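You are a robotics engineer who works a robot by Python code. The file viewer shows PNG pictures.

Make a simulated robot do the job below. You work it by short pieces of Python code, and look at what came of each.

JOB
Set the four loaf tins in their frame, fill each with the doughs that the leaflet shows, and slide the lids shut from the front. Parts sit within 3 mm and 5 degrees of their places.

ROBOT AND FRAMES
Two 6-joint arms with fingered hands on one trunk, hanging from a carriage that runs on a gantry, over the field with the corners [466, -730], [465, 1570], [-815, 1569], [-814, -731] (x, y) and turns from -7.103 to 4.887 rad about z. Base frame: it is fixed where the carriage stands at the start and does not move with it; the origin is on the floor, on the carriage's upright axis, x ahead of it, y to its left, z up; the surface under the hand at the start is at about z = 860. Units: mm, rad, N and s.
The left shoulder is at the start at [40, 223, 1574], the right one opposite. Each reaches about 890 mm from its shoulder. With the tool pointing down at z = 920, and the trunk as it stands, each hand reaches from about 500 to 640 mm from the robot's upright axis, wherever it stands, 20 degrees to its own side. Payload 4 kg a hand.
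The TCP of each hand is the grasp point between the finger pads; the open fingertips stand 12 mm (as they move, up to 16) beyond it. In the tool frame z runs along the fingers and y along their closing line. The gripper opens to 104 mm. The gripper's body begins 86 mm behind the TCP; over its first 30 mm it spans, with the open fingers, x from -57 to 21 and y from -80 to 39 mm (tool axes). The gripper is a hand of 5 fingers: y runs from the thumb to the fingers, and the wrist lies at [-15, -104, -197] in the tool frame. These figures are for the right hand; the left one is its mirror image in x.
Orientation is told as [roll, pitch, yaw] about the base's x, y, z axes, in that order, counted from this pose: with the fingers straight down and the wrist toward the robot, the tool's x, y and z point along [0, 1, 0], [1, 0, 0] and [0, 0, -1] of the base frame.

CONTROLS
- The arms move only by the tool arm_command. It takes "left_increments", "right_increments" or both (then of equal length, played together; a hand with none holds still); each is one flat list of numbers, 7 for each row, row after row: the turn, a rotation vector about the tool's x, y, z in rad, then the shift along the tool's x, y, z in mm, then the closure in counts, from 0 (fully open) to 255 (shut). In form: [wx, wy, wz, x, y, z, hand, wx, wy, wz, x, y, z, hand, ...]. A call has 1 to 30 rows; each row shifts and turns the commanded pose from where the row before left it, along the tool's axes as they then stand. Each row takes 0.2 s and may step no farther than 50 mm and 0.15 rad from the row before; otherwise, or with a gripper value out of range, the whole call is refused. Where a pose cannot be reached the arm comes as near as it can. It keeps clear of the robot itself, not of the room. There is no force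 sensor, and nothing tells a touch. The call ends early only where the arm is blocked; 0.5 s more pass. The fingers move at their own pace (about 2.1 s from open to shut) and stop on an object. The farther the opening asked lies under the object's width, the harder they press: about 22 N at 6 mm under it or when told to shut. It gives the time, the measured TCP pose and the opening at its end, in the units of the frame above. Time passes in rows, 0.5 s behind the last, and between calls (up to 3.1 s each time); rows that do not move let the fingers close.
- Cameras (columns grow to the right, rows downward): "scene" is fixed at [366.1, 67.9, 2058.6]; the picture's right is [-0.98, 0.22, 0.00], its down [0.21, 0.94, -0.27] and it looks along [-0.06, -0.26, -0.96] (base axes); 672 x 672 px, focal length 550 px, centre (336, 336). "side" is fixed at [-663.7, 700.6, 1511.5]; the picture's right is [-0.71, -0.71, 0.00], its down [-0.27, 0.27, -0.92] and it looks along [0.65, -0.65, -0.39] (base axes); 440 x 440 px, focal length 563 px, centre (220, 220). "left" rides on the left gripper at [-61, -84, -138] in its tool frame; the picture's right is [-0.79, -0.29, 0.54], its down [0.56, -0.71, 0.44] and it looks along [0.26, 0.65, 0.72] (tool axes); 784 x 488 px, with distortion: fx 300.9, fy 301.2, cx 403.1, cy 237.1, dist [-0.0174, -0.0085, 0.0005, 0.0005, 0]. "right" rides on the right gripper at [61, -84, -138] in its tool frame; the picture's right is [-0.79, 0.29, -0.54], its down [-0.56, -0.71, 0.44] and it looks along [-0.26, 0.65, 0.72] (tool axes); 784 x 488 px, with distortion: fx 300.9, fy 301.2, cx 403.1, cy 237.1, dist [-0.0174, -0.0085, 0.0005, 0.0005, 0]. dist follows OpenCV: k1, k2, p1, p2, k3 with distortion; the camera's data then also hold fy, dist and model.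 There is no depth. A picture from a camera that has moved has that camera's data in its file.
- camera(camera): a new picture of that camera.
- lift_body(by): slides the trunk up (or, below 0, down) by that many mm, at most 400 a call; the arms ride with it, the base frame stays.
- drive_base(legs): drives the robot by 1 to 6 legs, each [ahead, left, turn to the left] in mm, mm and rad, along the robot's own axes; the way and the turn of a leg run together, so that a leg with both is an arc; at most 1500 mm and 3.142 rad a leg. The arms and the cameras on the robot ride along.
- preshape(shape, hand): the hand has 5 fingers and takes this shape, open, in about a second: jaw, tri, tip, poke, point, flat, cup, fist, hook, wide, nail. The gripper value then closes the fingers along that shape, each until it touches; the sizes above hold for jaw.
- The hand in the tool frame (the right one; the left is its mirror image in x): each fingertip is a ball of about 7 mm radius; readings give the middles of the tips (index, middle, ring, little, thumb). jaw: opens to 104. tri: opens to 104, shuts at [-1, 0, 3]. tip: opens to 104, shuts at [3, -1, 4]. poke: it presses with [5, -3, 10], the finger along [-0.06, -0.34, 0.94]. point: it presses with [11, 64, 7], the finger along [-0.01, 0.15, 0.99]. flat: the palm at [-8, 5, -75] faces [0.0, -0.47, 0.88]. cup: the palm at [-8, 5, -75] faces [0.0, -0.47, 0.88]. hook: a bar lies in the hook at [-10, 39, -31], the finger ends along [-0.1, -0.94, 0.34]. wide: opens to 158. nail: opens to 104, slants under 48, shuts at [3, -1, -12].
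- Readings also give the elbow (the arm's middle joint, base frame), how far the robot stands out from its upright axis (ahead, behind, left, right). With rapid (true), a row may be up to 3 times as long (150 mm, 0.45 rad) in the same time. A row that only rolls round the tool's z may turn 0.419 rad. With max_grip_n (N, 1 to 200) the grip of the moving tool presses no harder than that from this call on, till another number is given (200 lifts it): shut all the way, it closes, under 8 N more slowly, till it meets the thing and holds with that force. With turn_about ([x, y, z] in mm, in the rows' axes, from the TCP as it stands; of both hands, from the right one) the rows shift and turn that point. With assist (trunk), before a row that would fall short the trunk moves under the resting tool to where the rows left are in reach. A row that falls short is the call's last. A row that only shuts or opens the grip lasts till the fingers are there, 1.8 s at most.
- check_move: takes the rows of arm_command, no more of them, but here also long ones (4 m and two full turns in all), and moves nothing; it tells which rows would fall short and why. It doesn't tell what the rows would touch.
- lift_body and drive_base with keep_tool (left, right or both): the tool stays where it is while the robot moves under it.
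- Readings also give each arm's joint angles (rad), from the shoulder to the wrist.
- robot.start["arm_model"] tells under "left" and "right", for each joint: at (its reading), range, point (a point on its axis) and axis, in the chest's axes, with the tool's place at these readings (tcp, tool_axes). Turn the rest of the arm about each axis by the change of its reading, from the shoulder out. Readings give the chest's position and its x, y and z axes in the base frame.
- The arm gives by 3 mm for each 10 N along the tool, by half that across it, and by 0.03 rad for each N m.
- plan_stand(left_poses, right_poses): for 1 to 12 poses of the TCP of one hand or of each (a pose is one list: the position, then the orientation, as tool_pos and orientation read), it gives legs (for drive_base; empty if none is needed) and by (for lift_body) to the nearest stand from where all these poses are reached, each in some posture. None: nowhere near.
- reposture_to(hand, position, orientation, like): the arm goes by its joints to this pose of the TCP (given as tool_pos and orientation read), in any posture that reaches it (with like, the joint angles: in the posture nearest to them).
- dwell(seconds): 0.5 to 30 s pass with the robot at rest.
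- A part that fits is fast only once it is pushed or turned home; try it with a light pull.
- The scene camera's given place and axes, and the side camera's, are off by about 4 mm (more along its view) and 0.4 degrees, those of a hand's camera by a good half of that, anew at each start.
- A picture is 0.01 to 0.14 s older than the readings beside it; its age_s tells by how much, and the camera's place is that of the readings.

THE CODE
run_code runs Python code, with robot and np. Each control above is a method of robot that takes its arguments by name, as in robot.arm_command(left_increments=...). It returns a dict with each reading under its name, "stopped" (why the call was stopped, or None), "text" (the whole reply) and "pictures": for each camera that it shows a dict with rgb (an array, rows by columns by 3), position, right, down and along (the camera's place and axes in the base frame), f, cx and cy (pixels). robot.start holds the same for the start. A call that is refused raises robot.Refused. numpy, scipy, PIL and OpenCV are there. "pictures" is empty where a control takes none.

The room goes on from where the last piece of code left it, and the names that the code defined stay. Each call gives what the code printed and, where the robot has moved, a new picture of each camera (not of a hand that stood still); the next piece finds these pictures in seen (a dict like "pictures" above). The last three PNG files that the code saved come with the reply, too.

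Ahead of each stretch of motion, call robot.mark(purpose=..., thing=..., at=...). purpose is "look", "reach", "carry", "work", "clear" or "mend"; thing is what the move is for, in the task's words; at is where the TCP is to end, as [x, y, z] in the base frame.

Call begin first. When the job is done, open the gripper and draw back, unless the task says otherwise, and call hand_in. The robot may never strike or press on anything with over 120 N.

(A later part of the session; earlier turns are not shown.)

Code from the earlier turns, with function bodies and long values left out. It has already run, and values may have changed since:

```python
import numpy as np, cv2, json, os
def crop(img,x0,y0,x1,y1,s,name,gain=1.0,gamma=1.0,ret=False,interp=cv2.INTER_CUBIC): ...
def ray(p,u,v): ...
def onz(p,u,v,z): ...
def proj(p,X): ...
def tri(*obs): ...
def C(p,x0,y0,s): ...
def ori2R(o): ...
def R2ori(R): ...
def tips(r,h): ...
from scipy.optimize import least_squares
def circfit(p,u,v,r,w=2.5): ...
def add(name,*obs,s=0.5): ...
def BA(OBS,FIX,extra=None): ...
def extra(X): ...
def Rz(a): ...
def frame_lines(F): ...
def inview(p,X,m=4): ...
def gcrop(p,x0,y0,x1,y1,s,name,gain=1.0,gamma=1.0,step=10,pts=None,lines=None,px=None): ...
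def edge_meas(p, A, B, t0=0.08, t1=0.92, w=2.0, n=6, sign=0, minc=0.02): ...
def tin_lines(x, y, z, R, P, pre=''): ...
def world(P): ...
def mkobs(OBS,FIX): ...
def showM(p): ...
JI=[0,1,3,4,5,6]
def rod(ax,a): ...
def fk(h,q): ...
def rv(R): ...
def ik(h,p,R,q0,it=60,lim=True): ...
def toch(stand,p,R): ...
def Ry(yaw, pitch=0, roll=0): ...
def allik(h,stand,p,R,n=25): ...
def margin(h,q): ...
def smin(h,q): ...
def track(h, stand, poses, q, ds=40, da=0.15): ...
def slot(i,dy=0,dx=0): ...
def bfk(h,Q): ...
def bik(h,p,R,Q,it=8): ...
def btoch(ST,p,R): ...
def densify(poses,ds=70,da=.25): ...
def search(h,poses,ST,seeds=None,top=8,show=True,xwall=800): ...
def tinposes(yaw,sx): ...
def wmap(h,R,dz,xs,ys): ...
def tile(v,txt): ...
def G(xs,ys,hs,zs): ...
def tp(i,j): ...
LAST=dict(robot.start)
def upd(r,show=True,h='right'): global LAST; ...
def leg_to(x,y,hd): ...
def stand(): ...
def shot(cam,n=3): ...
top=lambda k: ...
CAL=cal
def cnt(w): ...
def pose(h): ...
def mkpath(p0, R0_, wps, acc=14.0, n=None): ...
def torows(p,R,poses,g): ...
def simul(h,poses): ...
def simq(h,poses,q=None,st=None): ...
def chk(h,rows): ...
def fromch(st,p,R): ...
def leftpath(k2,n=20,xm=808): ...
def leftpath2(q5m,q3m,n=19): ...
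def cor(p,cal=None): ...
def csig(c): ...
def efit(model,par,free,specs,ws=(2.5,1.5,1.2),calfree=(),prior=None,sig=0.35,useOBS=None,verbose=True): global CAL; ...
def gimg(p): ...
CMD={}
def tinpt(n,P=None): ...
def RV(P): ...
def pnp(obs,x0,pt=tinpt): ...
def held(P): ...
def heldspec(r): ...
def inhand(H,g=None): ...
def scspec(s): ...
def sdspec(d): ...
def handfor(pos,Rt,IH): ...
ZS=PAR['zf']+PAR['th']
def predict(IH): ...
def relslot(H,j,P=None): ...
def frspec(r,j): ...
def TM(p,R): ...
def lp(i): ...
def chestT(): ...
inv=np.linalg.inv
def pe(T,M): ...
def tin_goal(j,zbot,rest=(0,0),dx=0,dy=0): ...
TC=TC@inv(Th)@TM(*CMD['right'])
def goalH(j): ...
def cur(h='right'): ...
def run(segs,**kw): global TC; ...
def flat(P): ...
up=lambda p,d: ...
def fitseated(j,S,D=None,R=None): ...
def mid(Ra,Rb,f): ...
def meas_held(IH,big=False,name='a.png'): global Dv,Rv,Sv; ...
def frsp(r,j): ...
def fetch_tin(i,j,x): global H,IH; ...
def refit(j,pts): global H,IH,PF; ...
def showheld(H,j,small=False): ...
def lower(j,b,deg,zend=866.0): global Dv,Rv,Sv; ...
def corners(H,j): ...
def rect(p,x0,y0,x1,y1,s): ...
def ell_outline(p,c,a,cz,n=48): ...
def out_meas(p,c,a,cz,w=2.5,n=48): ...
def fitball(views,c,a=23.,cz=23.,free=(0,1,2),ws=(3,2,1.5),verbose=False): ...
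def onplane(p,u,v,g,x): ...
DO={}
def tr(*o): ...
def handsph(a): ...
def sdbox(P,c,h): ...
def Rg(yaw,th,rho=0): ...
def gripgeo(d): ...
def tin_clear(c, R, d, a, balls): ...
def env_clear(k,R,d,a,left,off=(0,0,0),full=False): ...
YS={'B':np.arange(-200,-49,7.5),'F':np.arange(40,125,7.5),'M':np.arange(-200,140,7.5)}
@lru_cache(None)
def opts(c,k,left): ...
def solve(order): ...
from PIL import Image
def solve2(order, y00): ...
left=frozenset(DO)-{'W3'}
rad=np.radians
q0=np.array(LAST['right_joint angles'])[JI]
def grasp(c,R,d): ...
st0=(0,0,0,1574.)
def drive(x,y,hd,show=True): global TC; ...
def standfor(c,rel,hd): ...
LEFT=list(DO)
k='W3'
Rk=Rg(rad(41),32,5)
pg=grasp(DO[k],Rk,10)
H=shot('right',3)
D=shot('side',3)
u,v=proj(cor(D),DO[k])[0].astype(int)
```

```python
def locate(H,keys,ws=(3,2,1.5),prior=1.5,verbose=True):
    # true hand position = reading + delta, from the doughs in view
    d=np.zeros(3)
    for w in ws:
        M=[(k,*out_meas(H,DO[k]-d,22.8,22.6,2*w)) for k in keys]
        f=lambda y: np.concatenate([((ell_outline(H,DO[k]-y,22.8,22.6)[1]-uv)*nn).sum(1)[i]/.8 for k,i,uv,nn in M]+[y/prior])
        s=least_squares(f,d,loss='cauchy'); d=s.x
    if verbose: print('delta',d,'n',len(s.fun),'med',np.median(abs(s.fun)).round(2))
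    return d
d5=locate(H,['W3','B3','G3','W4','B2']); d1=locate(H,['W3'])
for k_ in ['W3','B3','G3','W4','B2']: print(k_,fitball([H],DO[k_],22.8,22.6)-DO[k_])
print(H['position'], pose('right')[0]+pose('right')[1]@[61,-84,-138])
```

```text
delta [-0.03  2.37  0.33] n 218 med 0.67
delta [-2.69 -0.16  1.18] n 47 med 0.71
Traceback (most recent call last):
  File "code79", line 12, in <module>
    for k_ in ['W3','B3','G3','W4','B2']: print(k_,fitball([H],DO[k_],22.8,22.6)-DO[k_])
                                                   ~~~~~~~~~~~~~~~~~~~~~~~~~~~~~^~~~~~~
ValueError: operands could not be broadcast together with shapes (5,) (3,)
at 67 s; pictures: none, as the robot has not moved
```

```python
Hc=cor(H)
for k_ in ['W3','B3','G3','W4','B2']:
    e=fitball([H],DO[k_],22.8,22.6)[:3]-DO[k_]; a=DO[k_]-Hc['position']; a/=np.linalg.norm(a)
    print(k_,e,'along',round(e@a,1),'lateral',e-(e@a)*a)
print(H['position'], pose('right')[0]+pose('right')[1]@[61,-84,-138], CAL['right'])
S=shot('scene',3)
for k_ in ['B3','W4','G1','W1','B1','G0','B0']:
    print(k_,fitball([S,D],DO[k_],22.8,22.6)[:3]-DO[k_])
```

```text
W3 [ 3.53  0.51 -1.62] along 3.9 lateral [ 0.3  -0.57  0.2 ]
B3 [ 2.09 -0.81 -1.49] along 1.8 lateral [ 0.78 -1.72 -0.75]
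G3 [-0.27 -2.9   0.04] along -1.3 lateral [ 0.62 -2.38 -0.81]
W4 [ 0.06 -2.21 -0.35] along -1.2 lateral [ 0.73 -1.41 -0.99]
B2 [ 0.27 -2.31 -0.71] along 0.6 lateral [-0.26 -2.3  -0.41]
[-210.4 -173.9  977. ] [-211.6  -172.78  978.19] [ 0.71 -0.27  1.34  2.48  3.29  0.08]
B3 [ 0.01  0.01 -0.03]
W4 [ 0.56 -0.8  -0.9 ]
G1 [ 0.5   0.1  -0.42]
W1 [5.68 2.18 3.98]
B1 [0.19 0.08 0.71]
G0 [-0.24 -0.35 -0.33]
B0 [ 0.27 -0.05 -0.72]
at 67 s; pictures: none, as the robot has not moved
```

```python
r=robot.camera(camera='right'); print([k for k in r.keys()]); print(r.get('right_tool_pos'),r.get('right_orientation'),r.get('chest position'),r['pictures']['right']['position'])
def look(n=3):
    ims=[]
    for i in range(n):
        r=robot.camera(camera='right'); p=r['pictures']['right']; ims.append(p['rgb'].astype(np.float32))
    p=dict(p); p['rgb']=np.mean(ims,0); p['cam']='right'
    if 'right_tool_pos' in r:
        global LAST
        LAST={**LAST,**{k:v for k,v in r.items() if k!='pictures'}}
    p['tool']=pose('right'); p['tips']=tips(LAST,'right'); return p
H=look()
pts=np.vstack([ell_outline(H,t,7,7,12)[0] for t in H['tips'][[0,1,4]]])
gcrop(cor(H),330,200,480,400,6,'h.png',pts=pts)
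print(H['tool'][0],H['tool'][0]+H['tool'][1]@[61,-84,-138]-H['position'])
```

```text
['stopped', 'text', 'taken', 'pictures']
None None None [-210.4 -173.9  977. ]
[ -58.6 -128.3  911.6] [-1.2   1.12  1.19]
at 67 s; pictures: h.png
```

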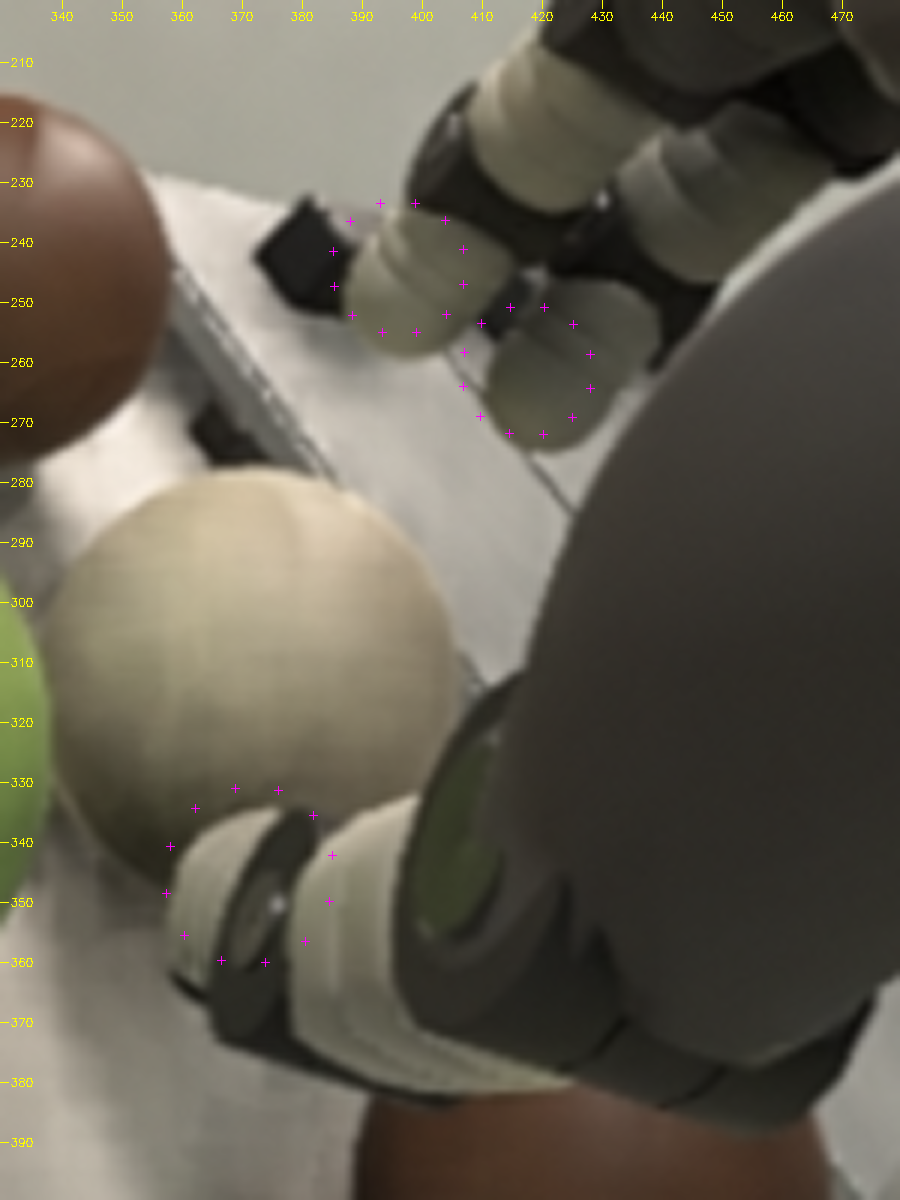

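```python
print([k for k in H.keys()], r['text'][:600])
def ortho(M): U,_,Vt=np.linalg.svd(M); return U@Vt
RCT=ortho(np.array([[-0.79,0.29,-0.54],[-0.56,-0.71,0.44],[-0.26,0.65,0.72]]).T)
def camM(H): return ortho(np.stack([H['right'],H['down'],H['along']],1).astype(float))
def toolfrom(H): R=camM(H)@RCT.T; return np.array(H['position'])-R@[61,-84,-138],R
p,R=toolfrom(H); print(p,1000*rv(R@pose('right')[1].T),1000*rv(R@cur()[1].T))
def look(n=3):
    H=shot('right',n); H['tool']=toolfrom(H); H['tips']=H['tool'][0]+np.array(LAST['right_fingertips'])@H['tool'][1].T; return H
H=look()
pts=np.vstack([ell_outline(H,t,7,7,12)[0] for t in H['tips'][[0,1,4]]])
gcrop(cor(H),330,200,480,400,6,'h.png',pts=pts)
```

```text
['position', 'right', 'down', 'along', 'f', 'cx', 'cy', 'fy', 'dist', 'model', 'age_s', 'rgb', 'cam', 'tool', 'tips'] taken
[ -57.51 -129.43  910.16] [-1.27  1.3   0.49] [-0.7  -0.75  2.86]
at 67 s; pictures: h.png
```

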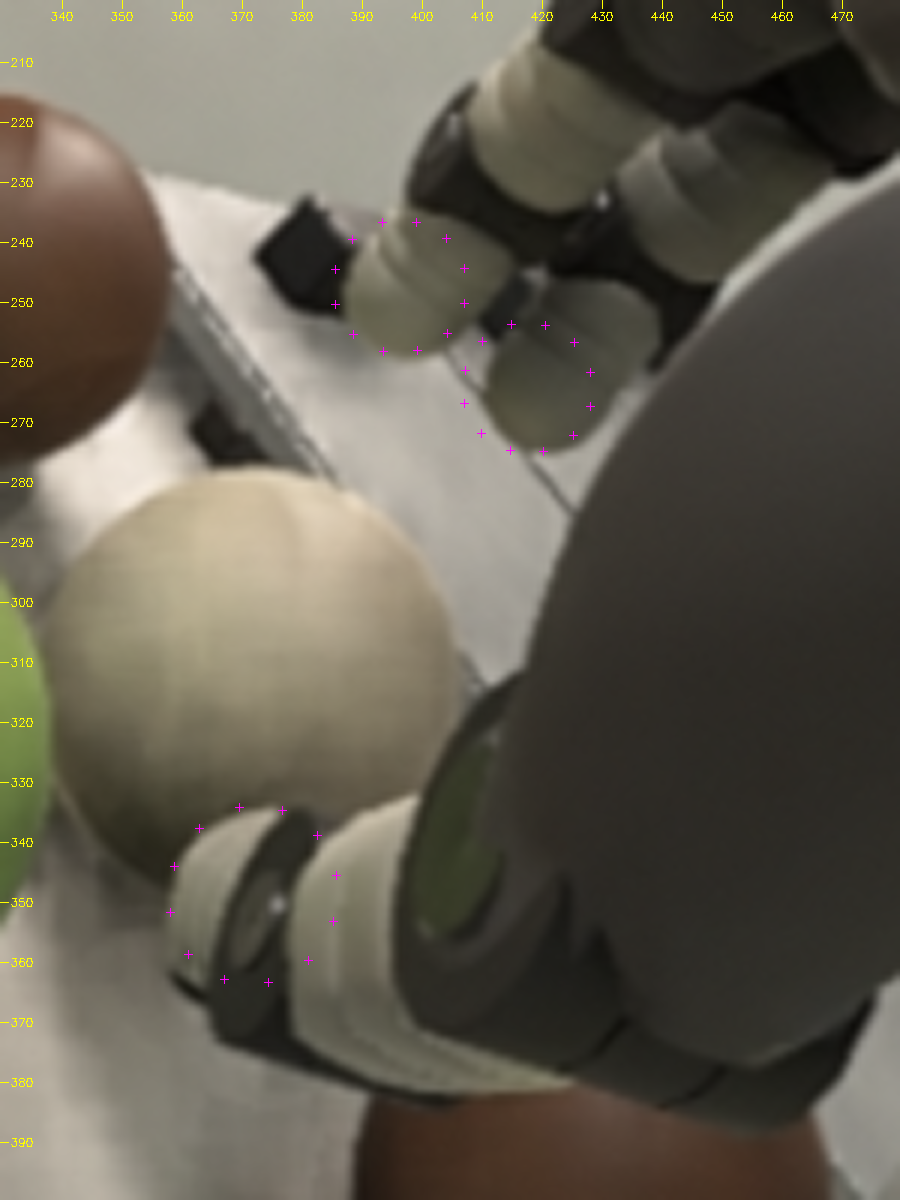

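```python
def settc(p,R=None):
    global TC
    TC=TM(np.array(p,float),TC[:3,:3].copy() if R is None else R); CMD['right']=(TC[:3,3].copy(),TC[:3,:3].copy())
settc(H['tool'][0]+[0,1.6,0.3])
r=run([([(pg,Rk,14,0)],cnt(49)),(1,cnt(49)),(1,255)],max_grip_n=6)
print(LAST['right_fingertips'])
H1=look()
def ballin(H,d=10,prior=(1.,1.,1.5),show=None):
    p,R=H['tool']; ob=gripgeo(d)[1]; t=ob.copy()
    for w in (3,2,1.5):
        i,uv,nn=out_meas(H,p+R@t,22.8,22.7,2*w,n=72)
        f=lambda y: np.r_[((ell_outline(H,p+R@y,22.8,22.7,72)[1]-uv)*nn).sum(1)[i]/.8,(y-ob)/prior*.5]
        s=least_squares(f,t,loss='cauchy'); t=s.x
    print('ball in tool',t,'want',ob,'n',len(i),'med',np.median(abs(s.fun)).round(2))
    if show: gcrop(cor(H),310,220,470,380,5,show,pts=ell_outline(H,p+R@t,22.8,22.7,24)[0])
    return t
t1=ballin(H1,show='h.png')
```

```text
rows 5 err 0.0 margin 0.62 smin 86 dq 0.05 [-0.27  0.3   1.23  1.6  -1.38 -2.22]
t 70.0 stop None | right [-45.2, -127.9, 890.9] [-0.101, -0.556, 0.774] w 35.2 | base [-52.0, 144.7, -0.782]
  off target [ 0.7  -2.85 -1.01] [1.01 1.16 4.96]
[[8.2, 24.8, 3.8], [-10.2, 23.4, 4.4], [-26.5, -6.5, -62.2], [-41.5, -9.9, -66.8], [-0.3, -23.6, 2.7]]
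ball in tool [-2.57  7.46 23.25] want [-0.3   0.77 13.5 ] n 64 med 1.13
at 70 s; pictures: scene, right, side, h.png
```

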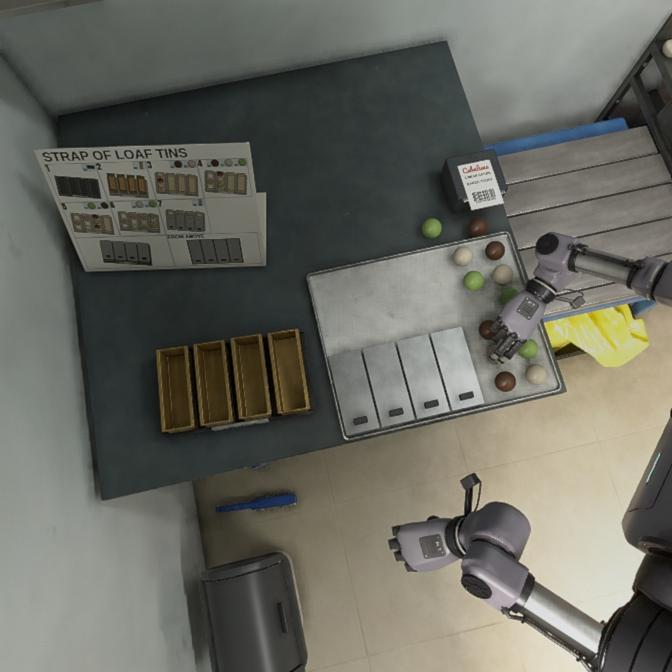

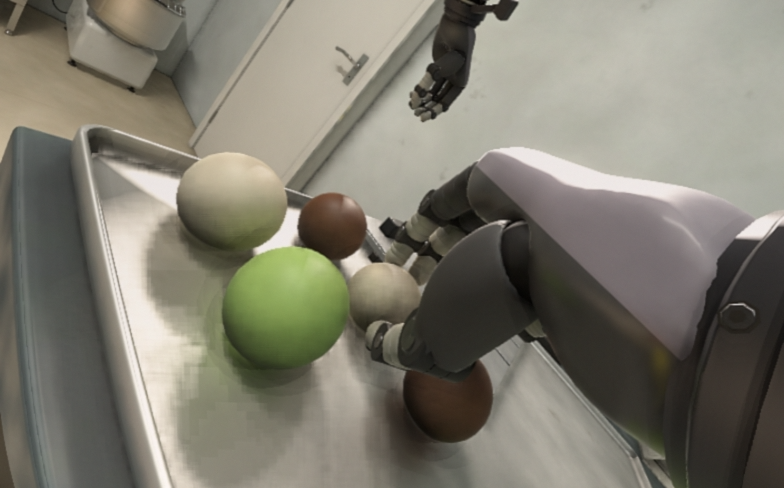

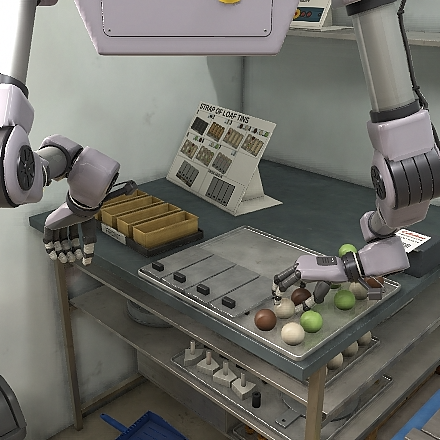

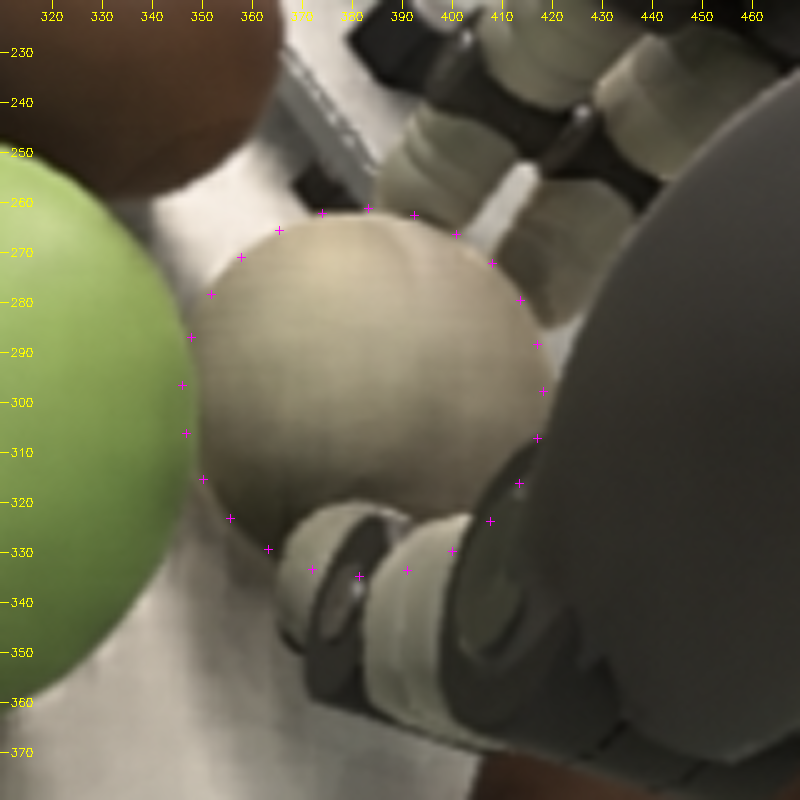

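```python
dl=locate(H1,['B3','G3','W4','B2'])
x=fitball([H1],DO['W3']-dl,22.8,22.6,free=(0,1),verbose=True); print('moved',x[:3]+dl-DO['W3'])
p,R=H1['tool']; print('in tool',R.T@(x[:3]-p),'tip dist',np.linalg.norm(H1['tips'][[0,1,4]]-x[:3],axis=1))
x=fitball([H1],DO['W3']-dl,22.8,22.6,free=(0,1,3,4),verbose=True); print('moved',x[:3]+dl-DO['W3'])
print('in tool',R.T@(x[:3]-p),'tip dist',np.linalg.norm(H1['tips'][[0,1,4]]-x[:3],axis=1))
D1=shot('side',6); S1=shot('scene',6)
u,v=proj(cor(D1),DO['W3'])[0].astype(int); a=gcrop(cor(D1),u-35,v-45,u+45,v+25,10,None,pts=np.vstack([H1['tips']+dl,ell_outline(D1,DO['W3'],22.8,22.6,24)[0]]))
u,v=proj(cor(S1),DO['W3'])[0].astype(int); b=gcrop(cor(S1),u-35,v-40,u+45,v+30,10,None,pts=np.vstack([H1['tips']+dl,ell_outline(S1,DO['W3'],22.8,22.6,24)[0]]))
Image.fromarray(np.hstack([a,b])).save('d.png')
print(LAST['text'])
```

```text
delta [-0.35  1.69 -0.06] n 173 med 0.64
[ -41.78 -123.86  881.     22.8    22.6 ] n 36 med 0.68
moved [-2.94 -1.28  0.  ]
in tool [ 1.71 -2.43 10.64] tip dist [28.82 29.12 22.7 ]
[ -37.43 -121.57  881.     21.87   21.2 ] n 39 med 0.84
moved [1.41 1.01 0.  ]
in tool [ 0.57  1.57 13.26] tip dist [26.22 25.91 27.31]
clock: 70.0
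left_tool_pos: [246.5, 177.0, 1006.2]
left_orientation: [0.005, 0.032, 0.018]
left_gripper_width: 21.7
left_shape: jaw
left_fingertips: [[-6.7, 17.2, 4.4], [9.3, 17.6, 4.2], [26.6, 19.7, 0.4], [46.6, 20.1, -11.9], [-0.4, -18.8, 3.4]]
left_joint angles: [-0.799, 0.031, 0.0, 2.222, 2.651, 1.04, -2.143]
left_elbow: [-20.6, 439.6, 1312.4]
right_tool_pos: [-45.2, -127.9, 890.9]
right_orientation: [-0.101, -0.556, 0.774]
right_gripper_width: 35.2
right_shape: tri
right_fingertips: [[8.2, 24.8, 3.8], [-10.2, 23.4, 4.4], [-26.5, -6.5, -62.2], [-41.5, -9.9, -66.8], [-0.3, -23.6, 2.7]]
right_joint angles: [-0.257, 0.298, 0.0, 1.225, 1.6, -1.388, -2.222]
right_elbow: [-293.9, -74.4, 1248.7]
right joints allow a turn about the tool's z of: [2.269, -1.222]
trunk travel left (down, up): [-747.0, 53.0]
robot x, y, heading: [-52.0, 144.7, -0.782]
stands out: [269.0, 250.0, 303.0, 430.0]
chest position: [-53.4, 144.6, 1573.7]
chest axes: [[0.7077, -0.7065, 0.0], [0.7065, 0.7077, 0.0], [0.0, 0.0, 1.0]]
at 70 s; pictures: d.png
```

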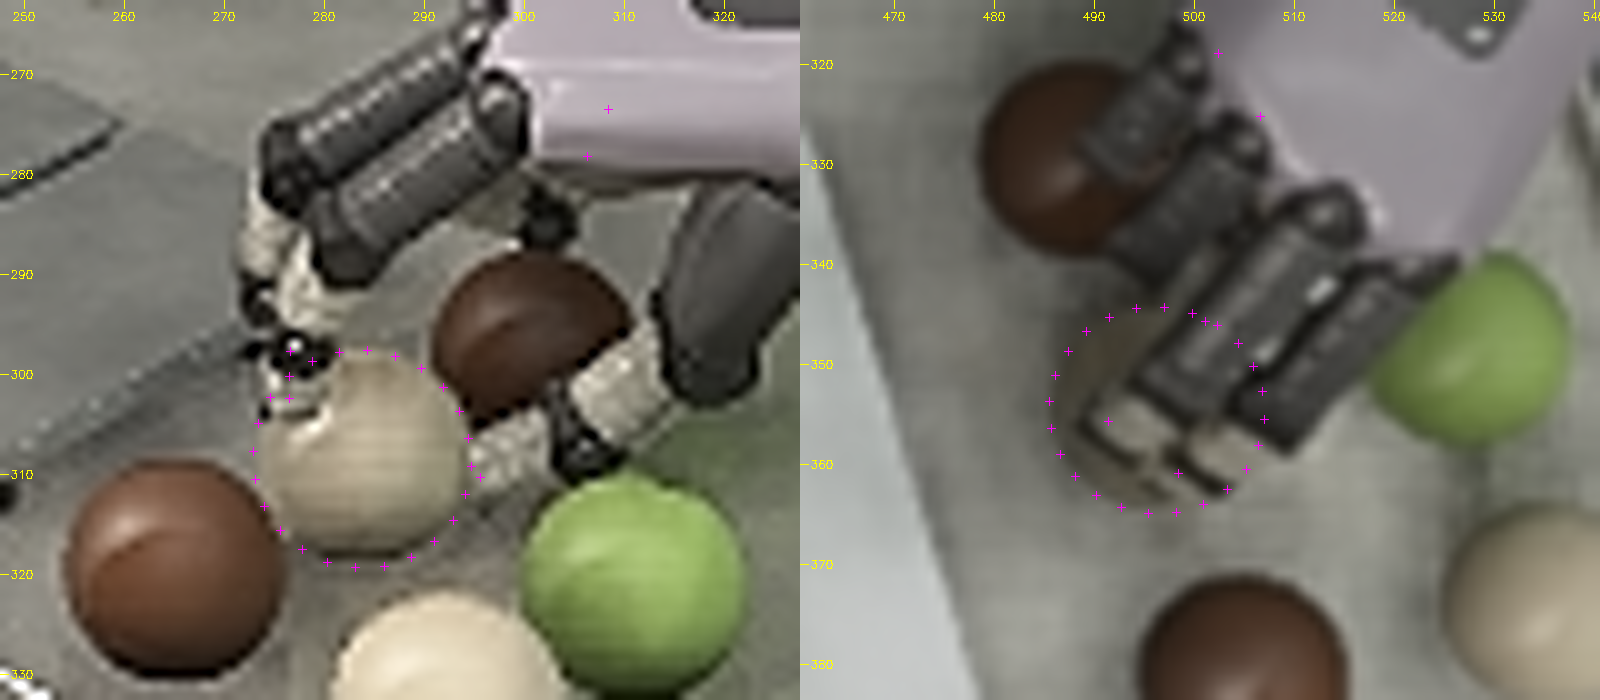

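```python
def placec(j,c,h=0):
    dy={'B':-55.5,'M':0,'F':55.5}[c]; o=TOFF[j]
    return np.r_[slot(j,dy+o[1],o[0]),ZS-39.8+h]
TOFF=[(0.8,-0.7),(1.4,-0.5),(1.3,-1.5),(1.2,-0.3)]
robot.mark(purpose='carry',thing='white dough',at=grasp(placec(0,'F',4),Rg(rad(86),32,5),10).tolist())
p,R=cur()
r=run([([(up(p,12),R,8,0)],255)])
print(LAST['right_fingertips'])
H2=look()
def balldir(H,t0,rb=22.2,show=None):
    # ball centre in the tool frame; radius free, range held by the grip geometry
    p,R=H['tool']; x=np.r_[t0,rb]; a=np.array(t0)-[61,-84,-138]; a/=np.linalg.norm(a)
    for w in (3,2,1.5):
        i,uv,nn=out_meas(H,p+R@x[:3],x[3],x[3],2*w,n=72)
        f=lambda y: np.r_[((ell_outline(H,p+R@y[:3],y[3],y[3],72)[1]-uv)*nn).sum(1)[i]/.8,((y[:3]-t0)@a)/.3]
        s=least_squares(f,x,loss='cauchy'); x=s.x
    print('ball in tool',x[:3],'r',round(x[3],2),'n',len(i),'med',np.median(abs(s.fun)).round(2))
    if show: gcrop(cor(H),310,220,470,380,5,show,pts=ell_outline(H,p+R@x[:3],x[3],x[3],24)[0])
    return x[:3]
balldir(H1,gripgeo(10)[1]); t2=balldir(H2,gripgeo(10)[1],show='h.png')
```

```text
rows 2 err 0.0 margin 0.63 smin 89 dq 0.05 [-0.3   0.31  1.31  1.61 -1.38 -2.18]
t 70.9 stop None | right [-44.3, -127.6, 904.6] [-0.101, -0.554, 0.774] w 28.1 | base [-52.0, 144.7, -0.782]
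  off target [ 1.6  -2.55  0.69] [-0.39  2.59  4.96]
[[7.4, 23.0, 3.9], [-10.1, 22.1, 4.0], [-26.9, -5.2, -63.1], [-43.2, -8.7, -69.2], [0.2, -22.1, 3.3]]
ball in tool [ 1.14  1.95 13.42] r 21.21 n 64 med 1.2
ball in tool [ 2.01  0.45 14.61] r 21.15 n 60 med 0.75
at 71 s; pictures: scene, right, side, h.png
```

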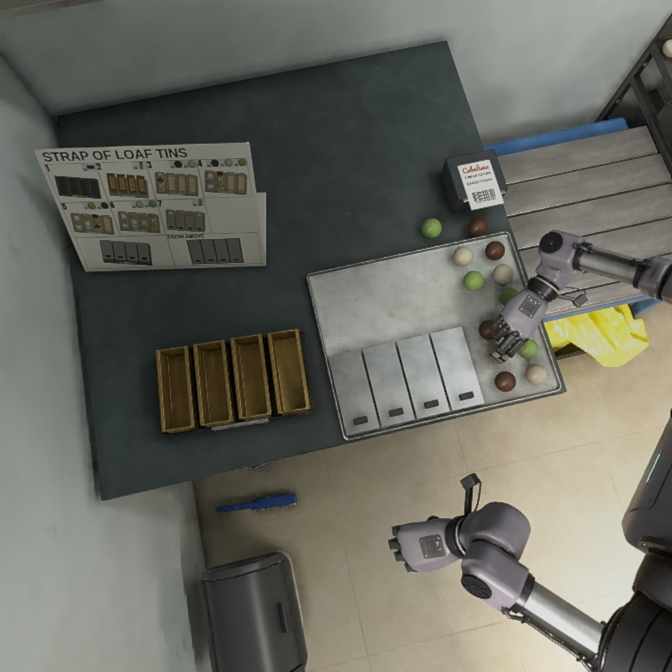

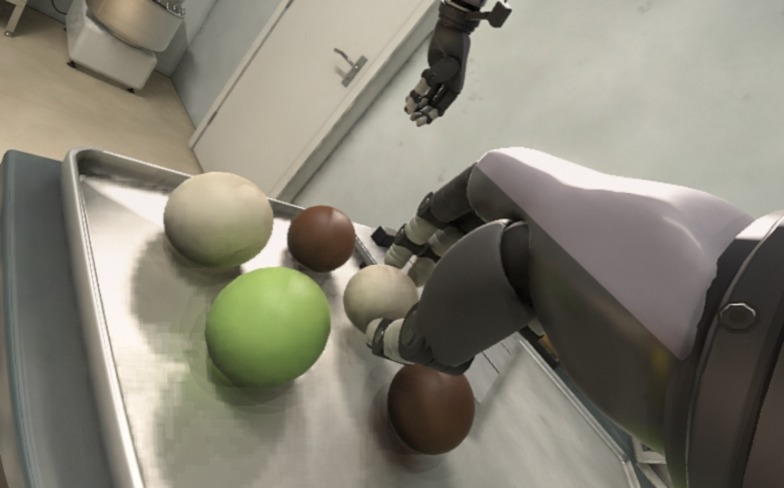

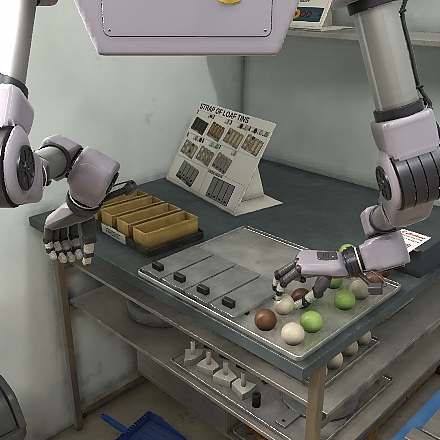

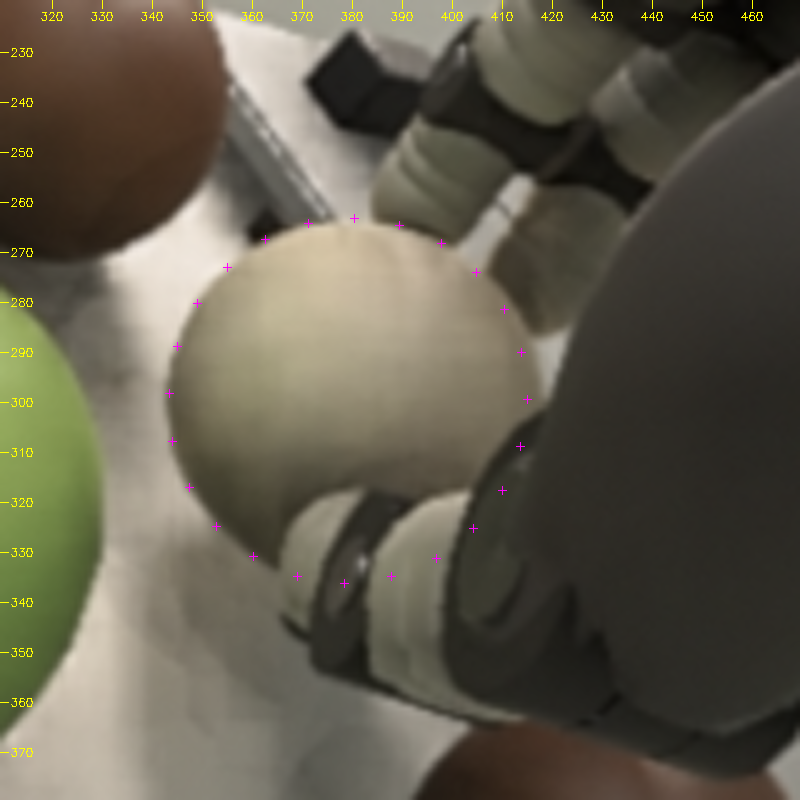

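```python
r=upd(robot.dwell(seconds=2)); print(LAST['right_fingertips'])
H3=look(); t3=balldir(H3,gripgeo(10)[1])
D3=shot('side',6)
a=gcrop(cor(H2),320,230,450,360,6,None); b=gcrop(cor(H3),320,230,450,360,6,None)
Image.fromarray(np.hstack([a,b])).save('h.png')
c=H3['tool'][0]+H3['tool'][1]@gripgeo(10)[1]
u,v=proj(cor(D3),c)[0].astype(int); a=gcrop(cor(D3),u-35,v-45,u+45,v+25,10,None,pts=np.vstack([H3['tips'],ell_outline(D3,c,22.8,22.6,24)[0]])); b=gcrop(cor(D3),u-35,v-45,u+45,v+25,10,None)
Image.fromarray(np.hstack([a,b])).save('d.png')
```

```text
t 72.9 stop None | right [-44.6, -127.4, 904.2] [-0.101, -0.554, 0.774] w 29.4 | base [-52.0, 144.7, -0.782]
[[7.7, 21.9, 3.8], [-9.9, 20.6, 4.1], [-26.9, -5.2, -63.1], [-43.2, -8.7, -69.2], [0.2, -22.1, 3.3]]
ball in tool [ 2.4   0.24 14.88] r 20.76 n 59 med 0.65
at 73 s; pictures: scene, side, h.png, d.png
```

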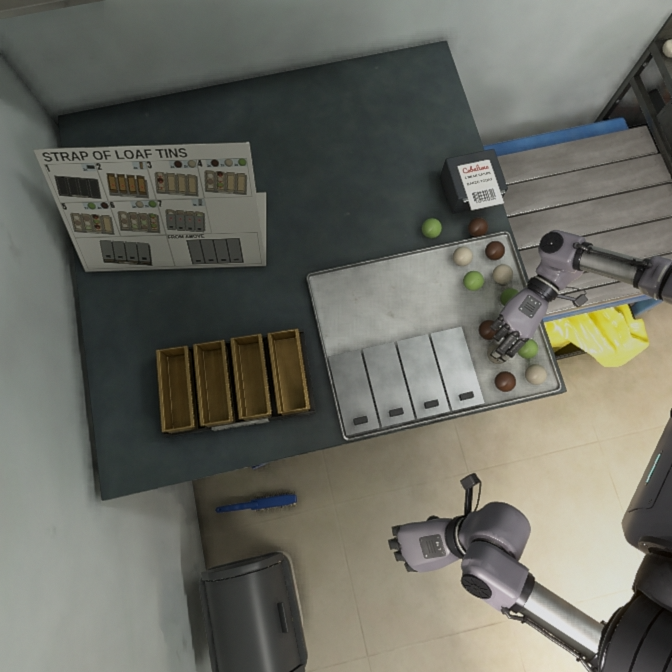

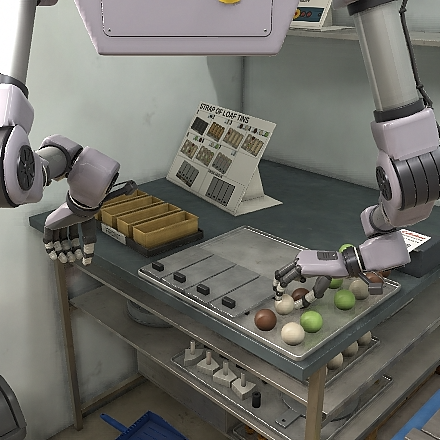

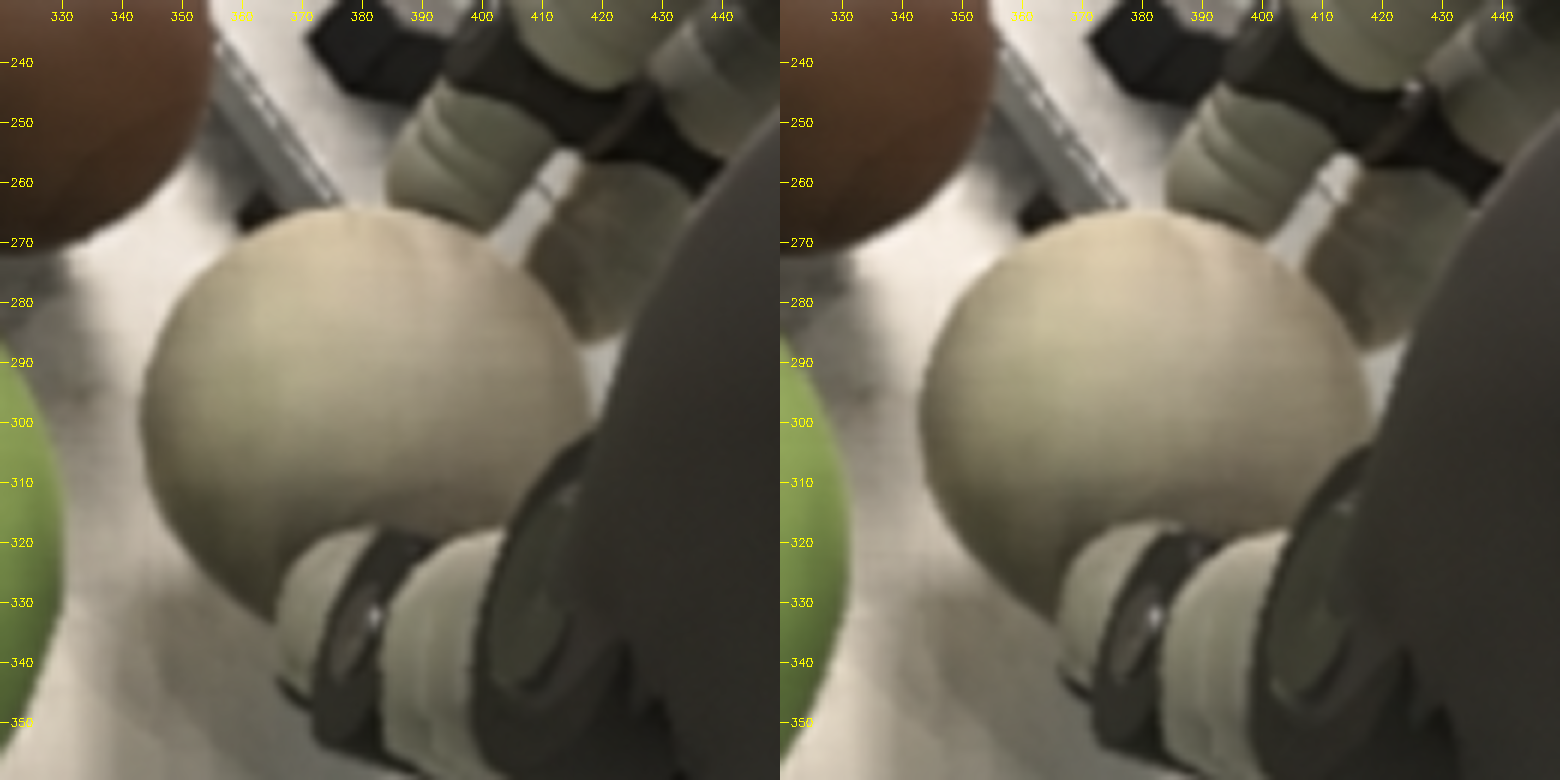

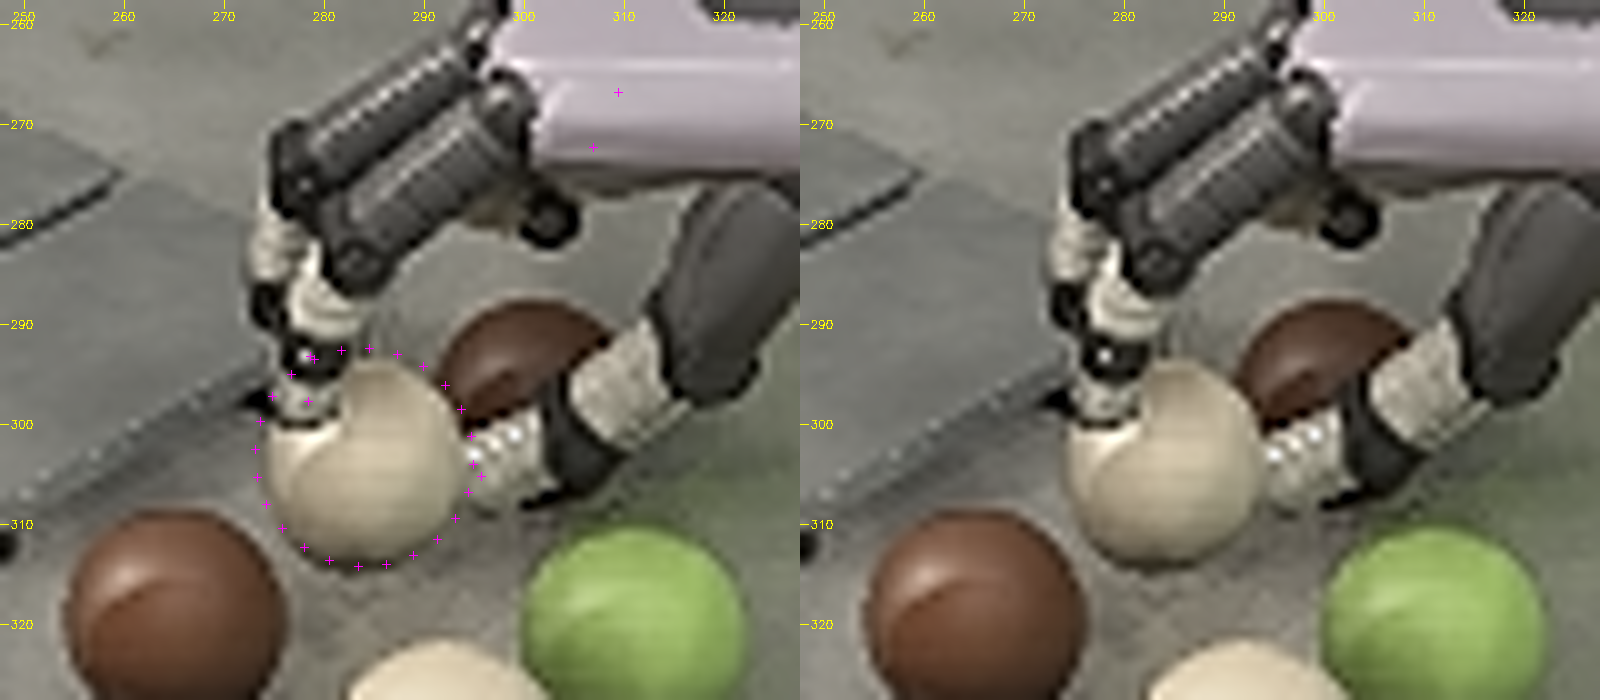

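```python
r=run([(2,255)],max_grip_n=3); print(LAST['right_fingertips']); print(r['text'][:300])
H4=look(); t4=balldir(H4,gripgeo(10)[1])
D4=shot('side',6)
a=gcrop(cor(H3),320,230,450,360,6,None); b=gcrop(cor(H4),320,230,450,360,6,None)
Image.fromarray(np.hstack([a,b])).save('h.png')
u,v=proj(cor(D3),c)[0].astype(int); a=gcrop(cor(D3),u-35,v-45,u+45,v+25,10,None); b=gcrop(cor(D4),u-35,v-45,u+45,v+25,10,None)
Image.fromarray(np.hstack([a,b])).save('d.png')
```

```text
rows 2 err 0.0 margin 0.63 smin 92 dq 0.01 [-0.3   0.31  1.31  1.61 -1.37 -2.18]
t 73.6 stop None | right [-44.6, -127.4, 904.2] [-0.101, -0.554, 0.774] w 25.8 | base [-52.0, 144.7, -0.782]
  off target [ 1.3  -2.35  0.29] [-0.39  2.59  4.96]
[[7.7, 21.9, 3.8], [-9.9, 20.6, 4.1], [-26.2, -5.6, -62.0], [-42.3, -9.0, -67.1], [0.2, -22.1, 3.3]]
clock: 73.6
left_tool_pos: [246.5, 177.1, 1006.2]
left_orientation: [0.005, 0.032, 0.018]
left_gripper_width: 21.7
left_shape: jaw
left_fingertips: [[-6.7, 17.2, 4.4], [9.3, 17.6, 4.2], [26.6, 19.7, 0.4], [46.6, 20.1, -11.9], [-0.4, -18.8, 3.4]]
left_joint angles: [-0.799, 0.031, 0.0, 2.222, 2.651, 
ball in tool [ 2.44 -0.01 15.04] r 20.74 n 56 med 0.58
at 74 s; pictures: scene, right, side, h.png, d.png
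```

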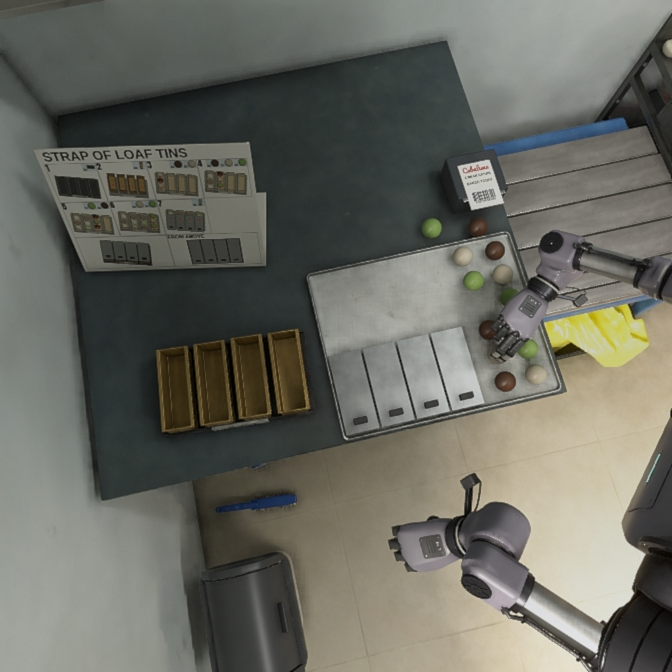

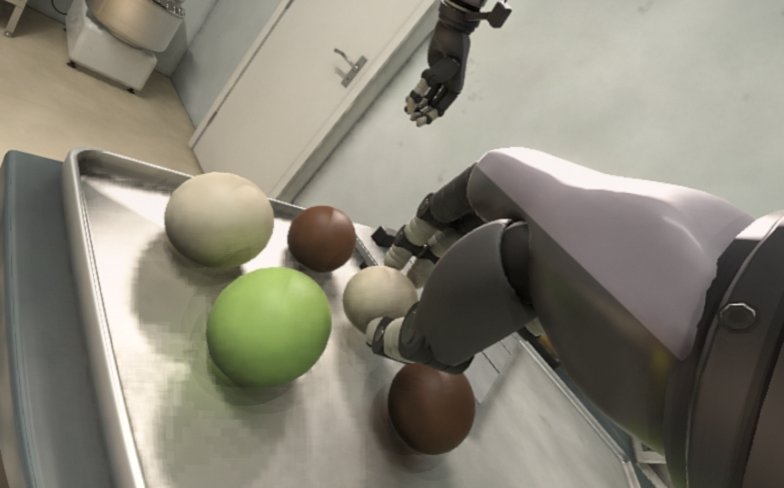

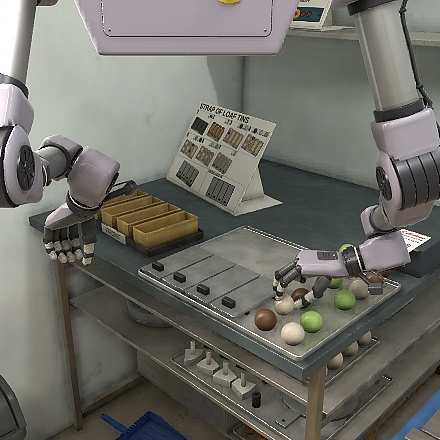

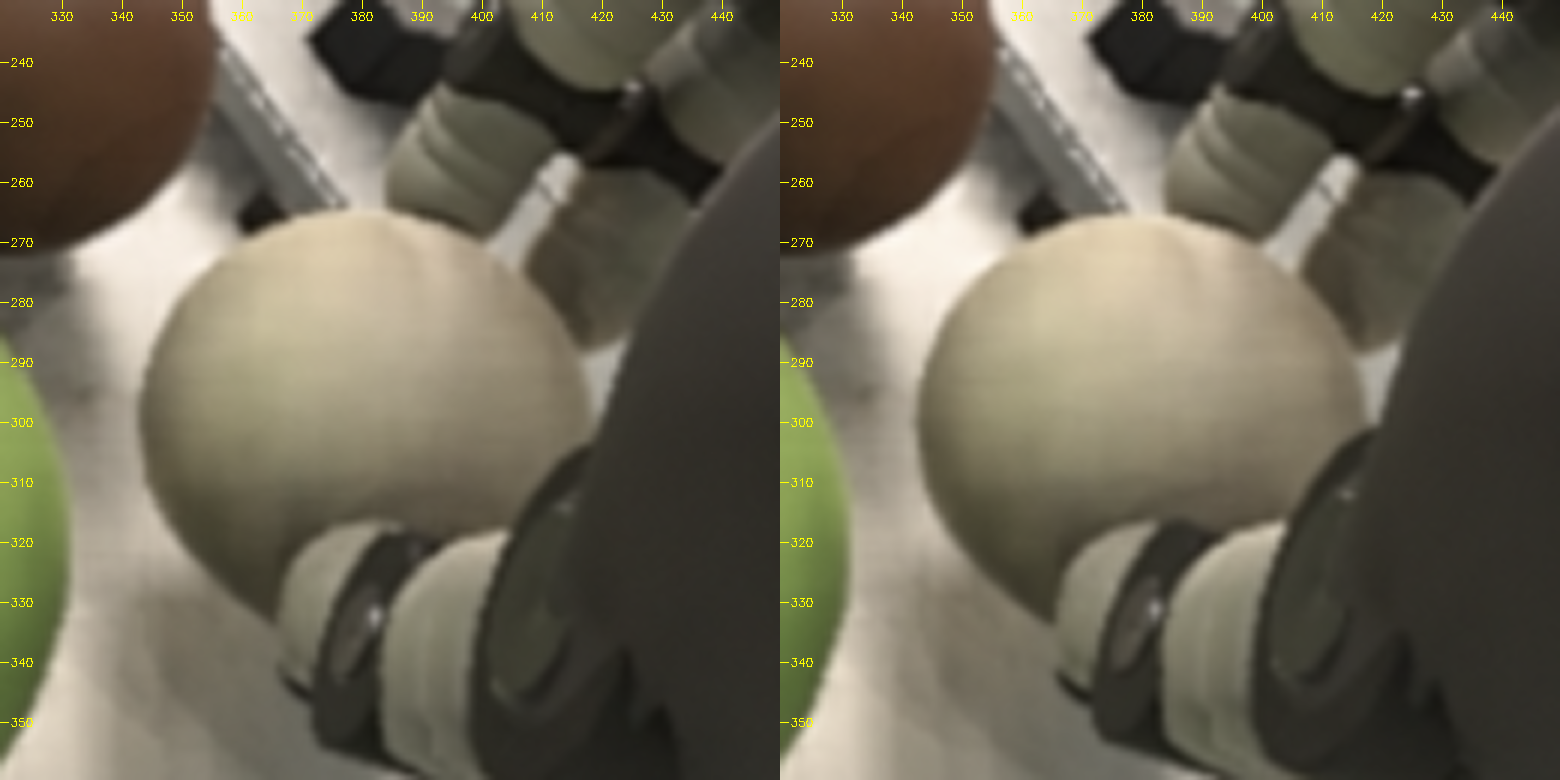

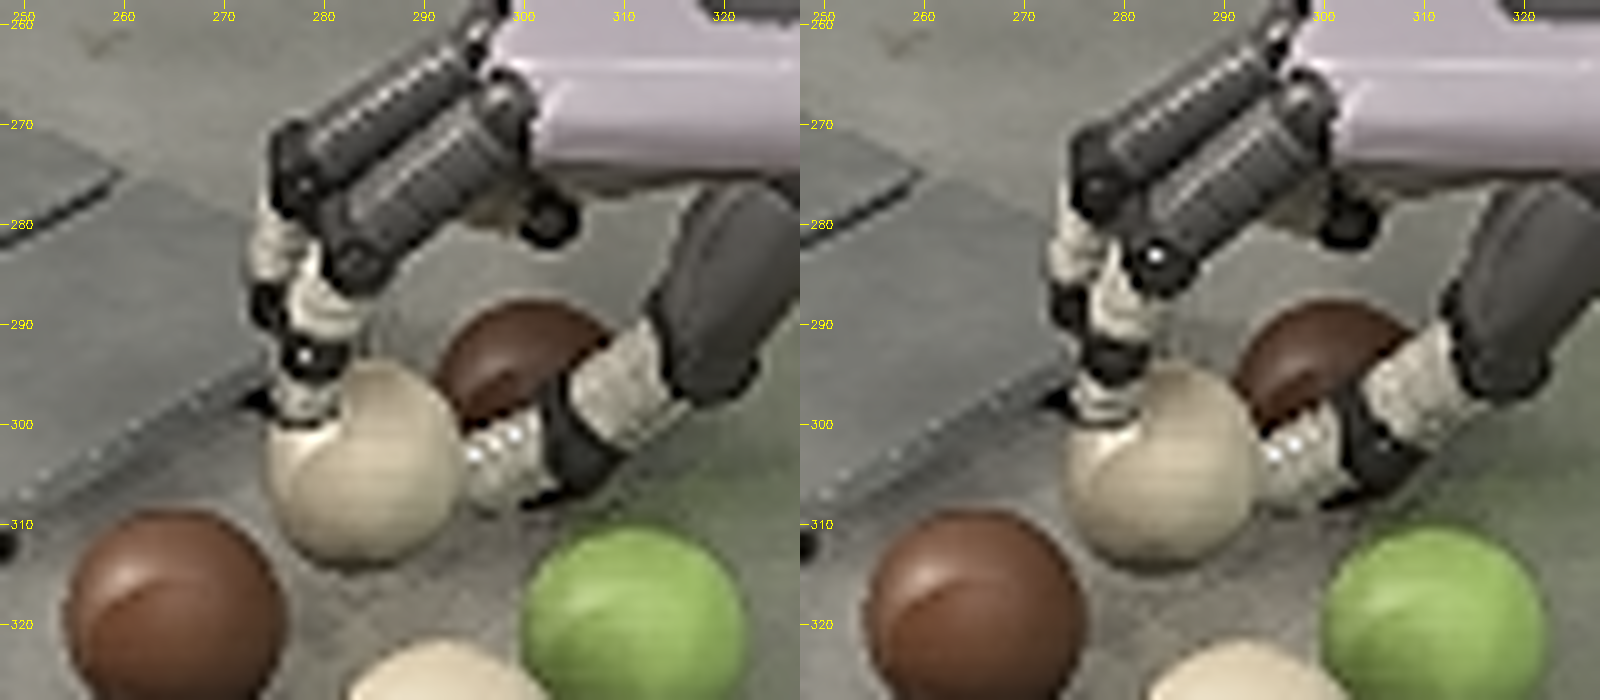

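```python
p,R=cur()
r=run([([(grasp([DO['W3'][0],DO['W3'][1],962],R,10),R,35,0)],255)],max_grip_n=3); print(LAST['right_fingertips'])
H5=look(); t5=balldir(H5,gripgeo(10)[1])
D5=shot('side',6)
a=gcrop(cor(H4),320,230,450,360,6,None); b=gcrop(cor(H5),320,230,450,360,6,None)
Image.fromarray(np.hstack([a,b])).save('h.png')
c5=H5['tool'][0]+H5['tool'][1]@t5
u,v=proj(cor(D5),c5)[0].astype(int); a=gcrop(cor(D5),u-35,v-45,u+45,v+25,10,None,pts=ell_outline(D5,c5,22.8,22.6,24)[0]); b=gcrop(cor(D5),u-35,v-45,u+45,v+25,10,None)
Image.fromarray(np.hstack([a,b])).save('d.png')
```

```text
rows 4 err 0.0 margin 0.64 smin 97 dq 0.14 [-0.46  0.41  1.67  1.66 -1.31 -1.96]
t 74.9 stop None | right [-45.7, -127.2, 972.7] [-0.1, -0.553, 0.772] w 25.9 | base [-52.0, 144.7, -0.782]
  off target [ 0.2  -2.15 -0.27] [-0.47  3.9   3.48]
[[7.7, 21.9, 3.8], [-9.9, 20.6, 4.1], [-27.0, -5.8, -61.2], [-42.3, -9.0, -67.1], [0.2, -22.1, 3.3]]
ball in tool [ 1.57 -0.22 14.81] r 21.6 n 61 med 1.16
at 75 s; pictures: scene, right, side, h.png, d.png
```

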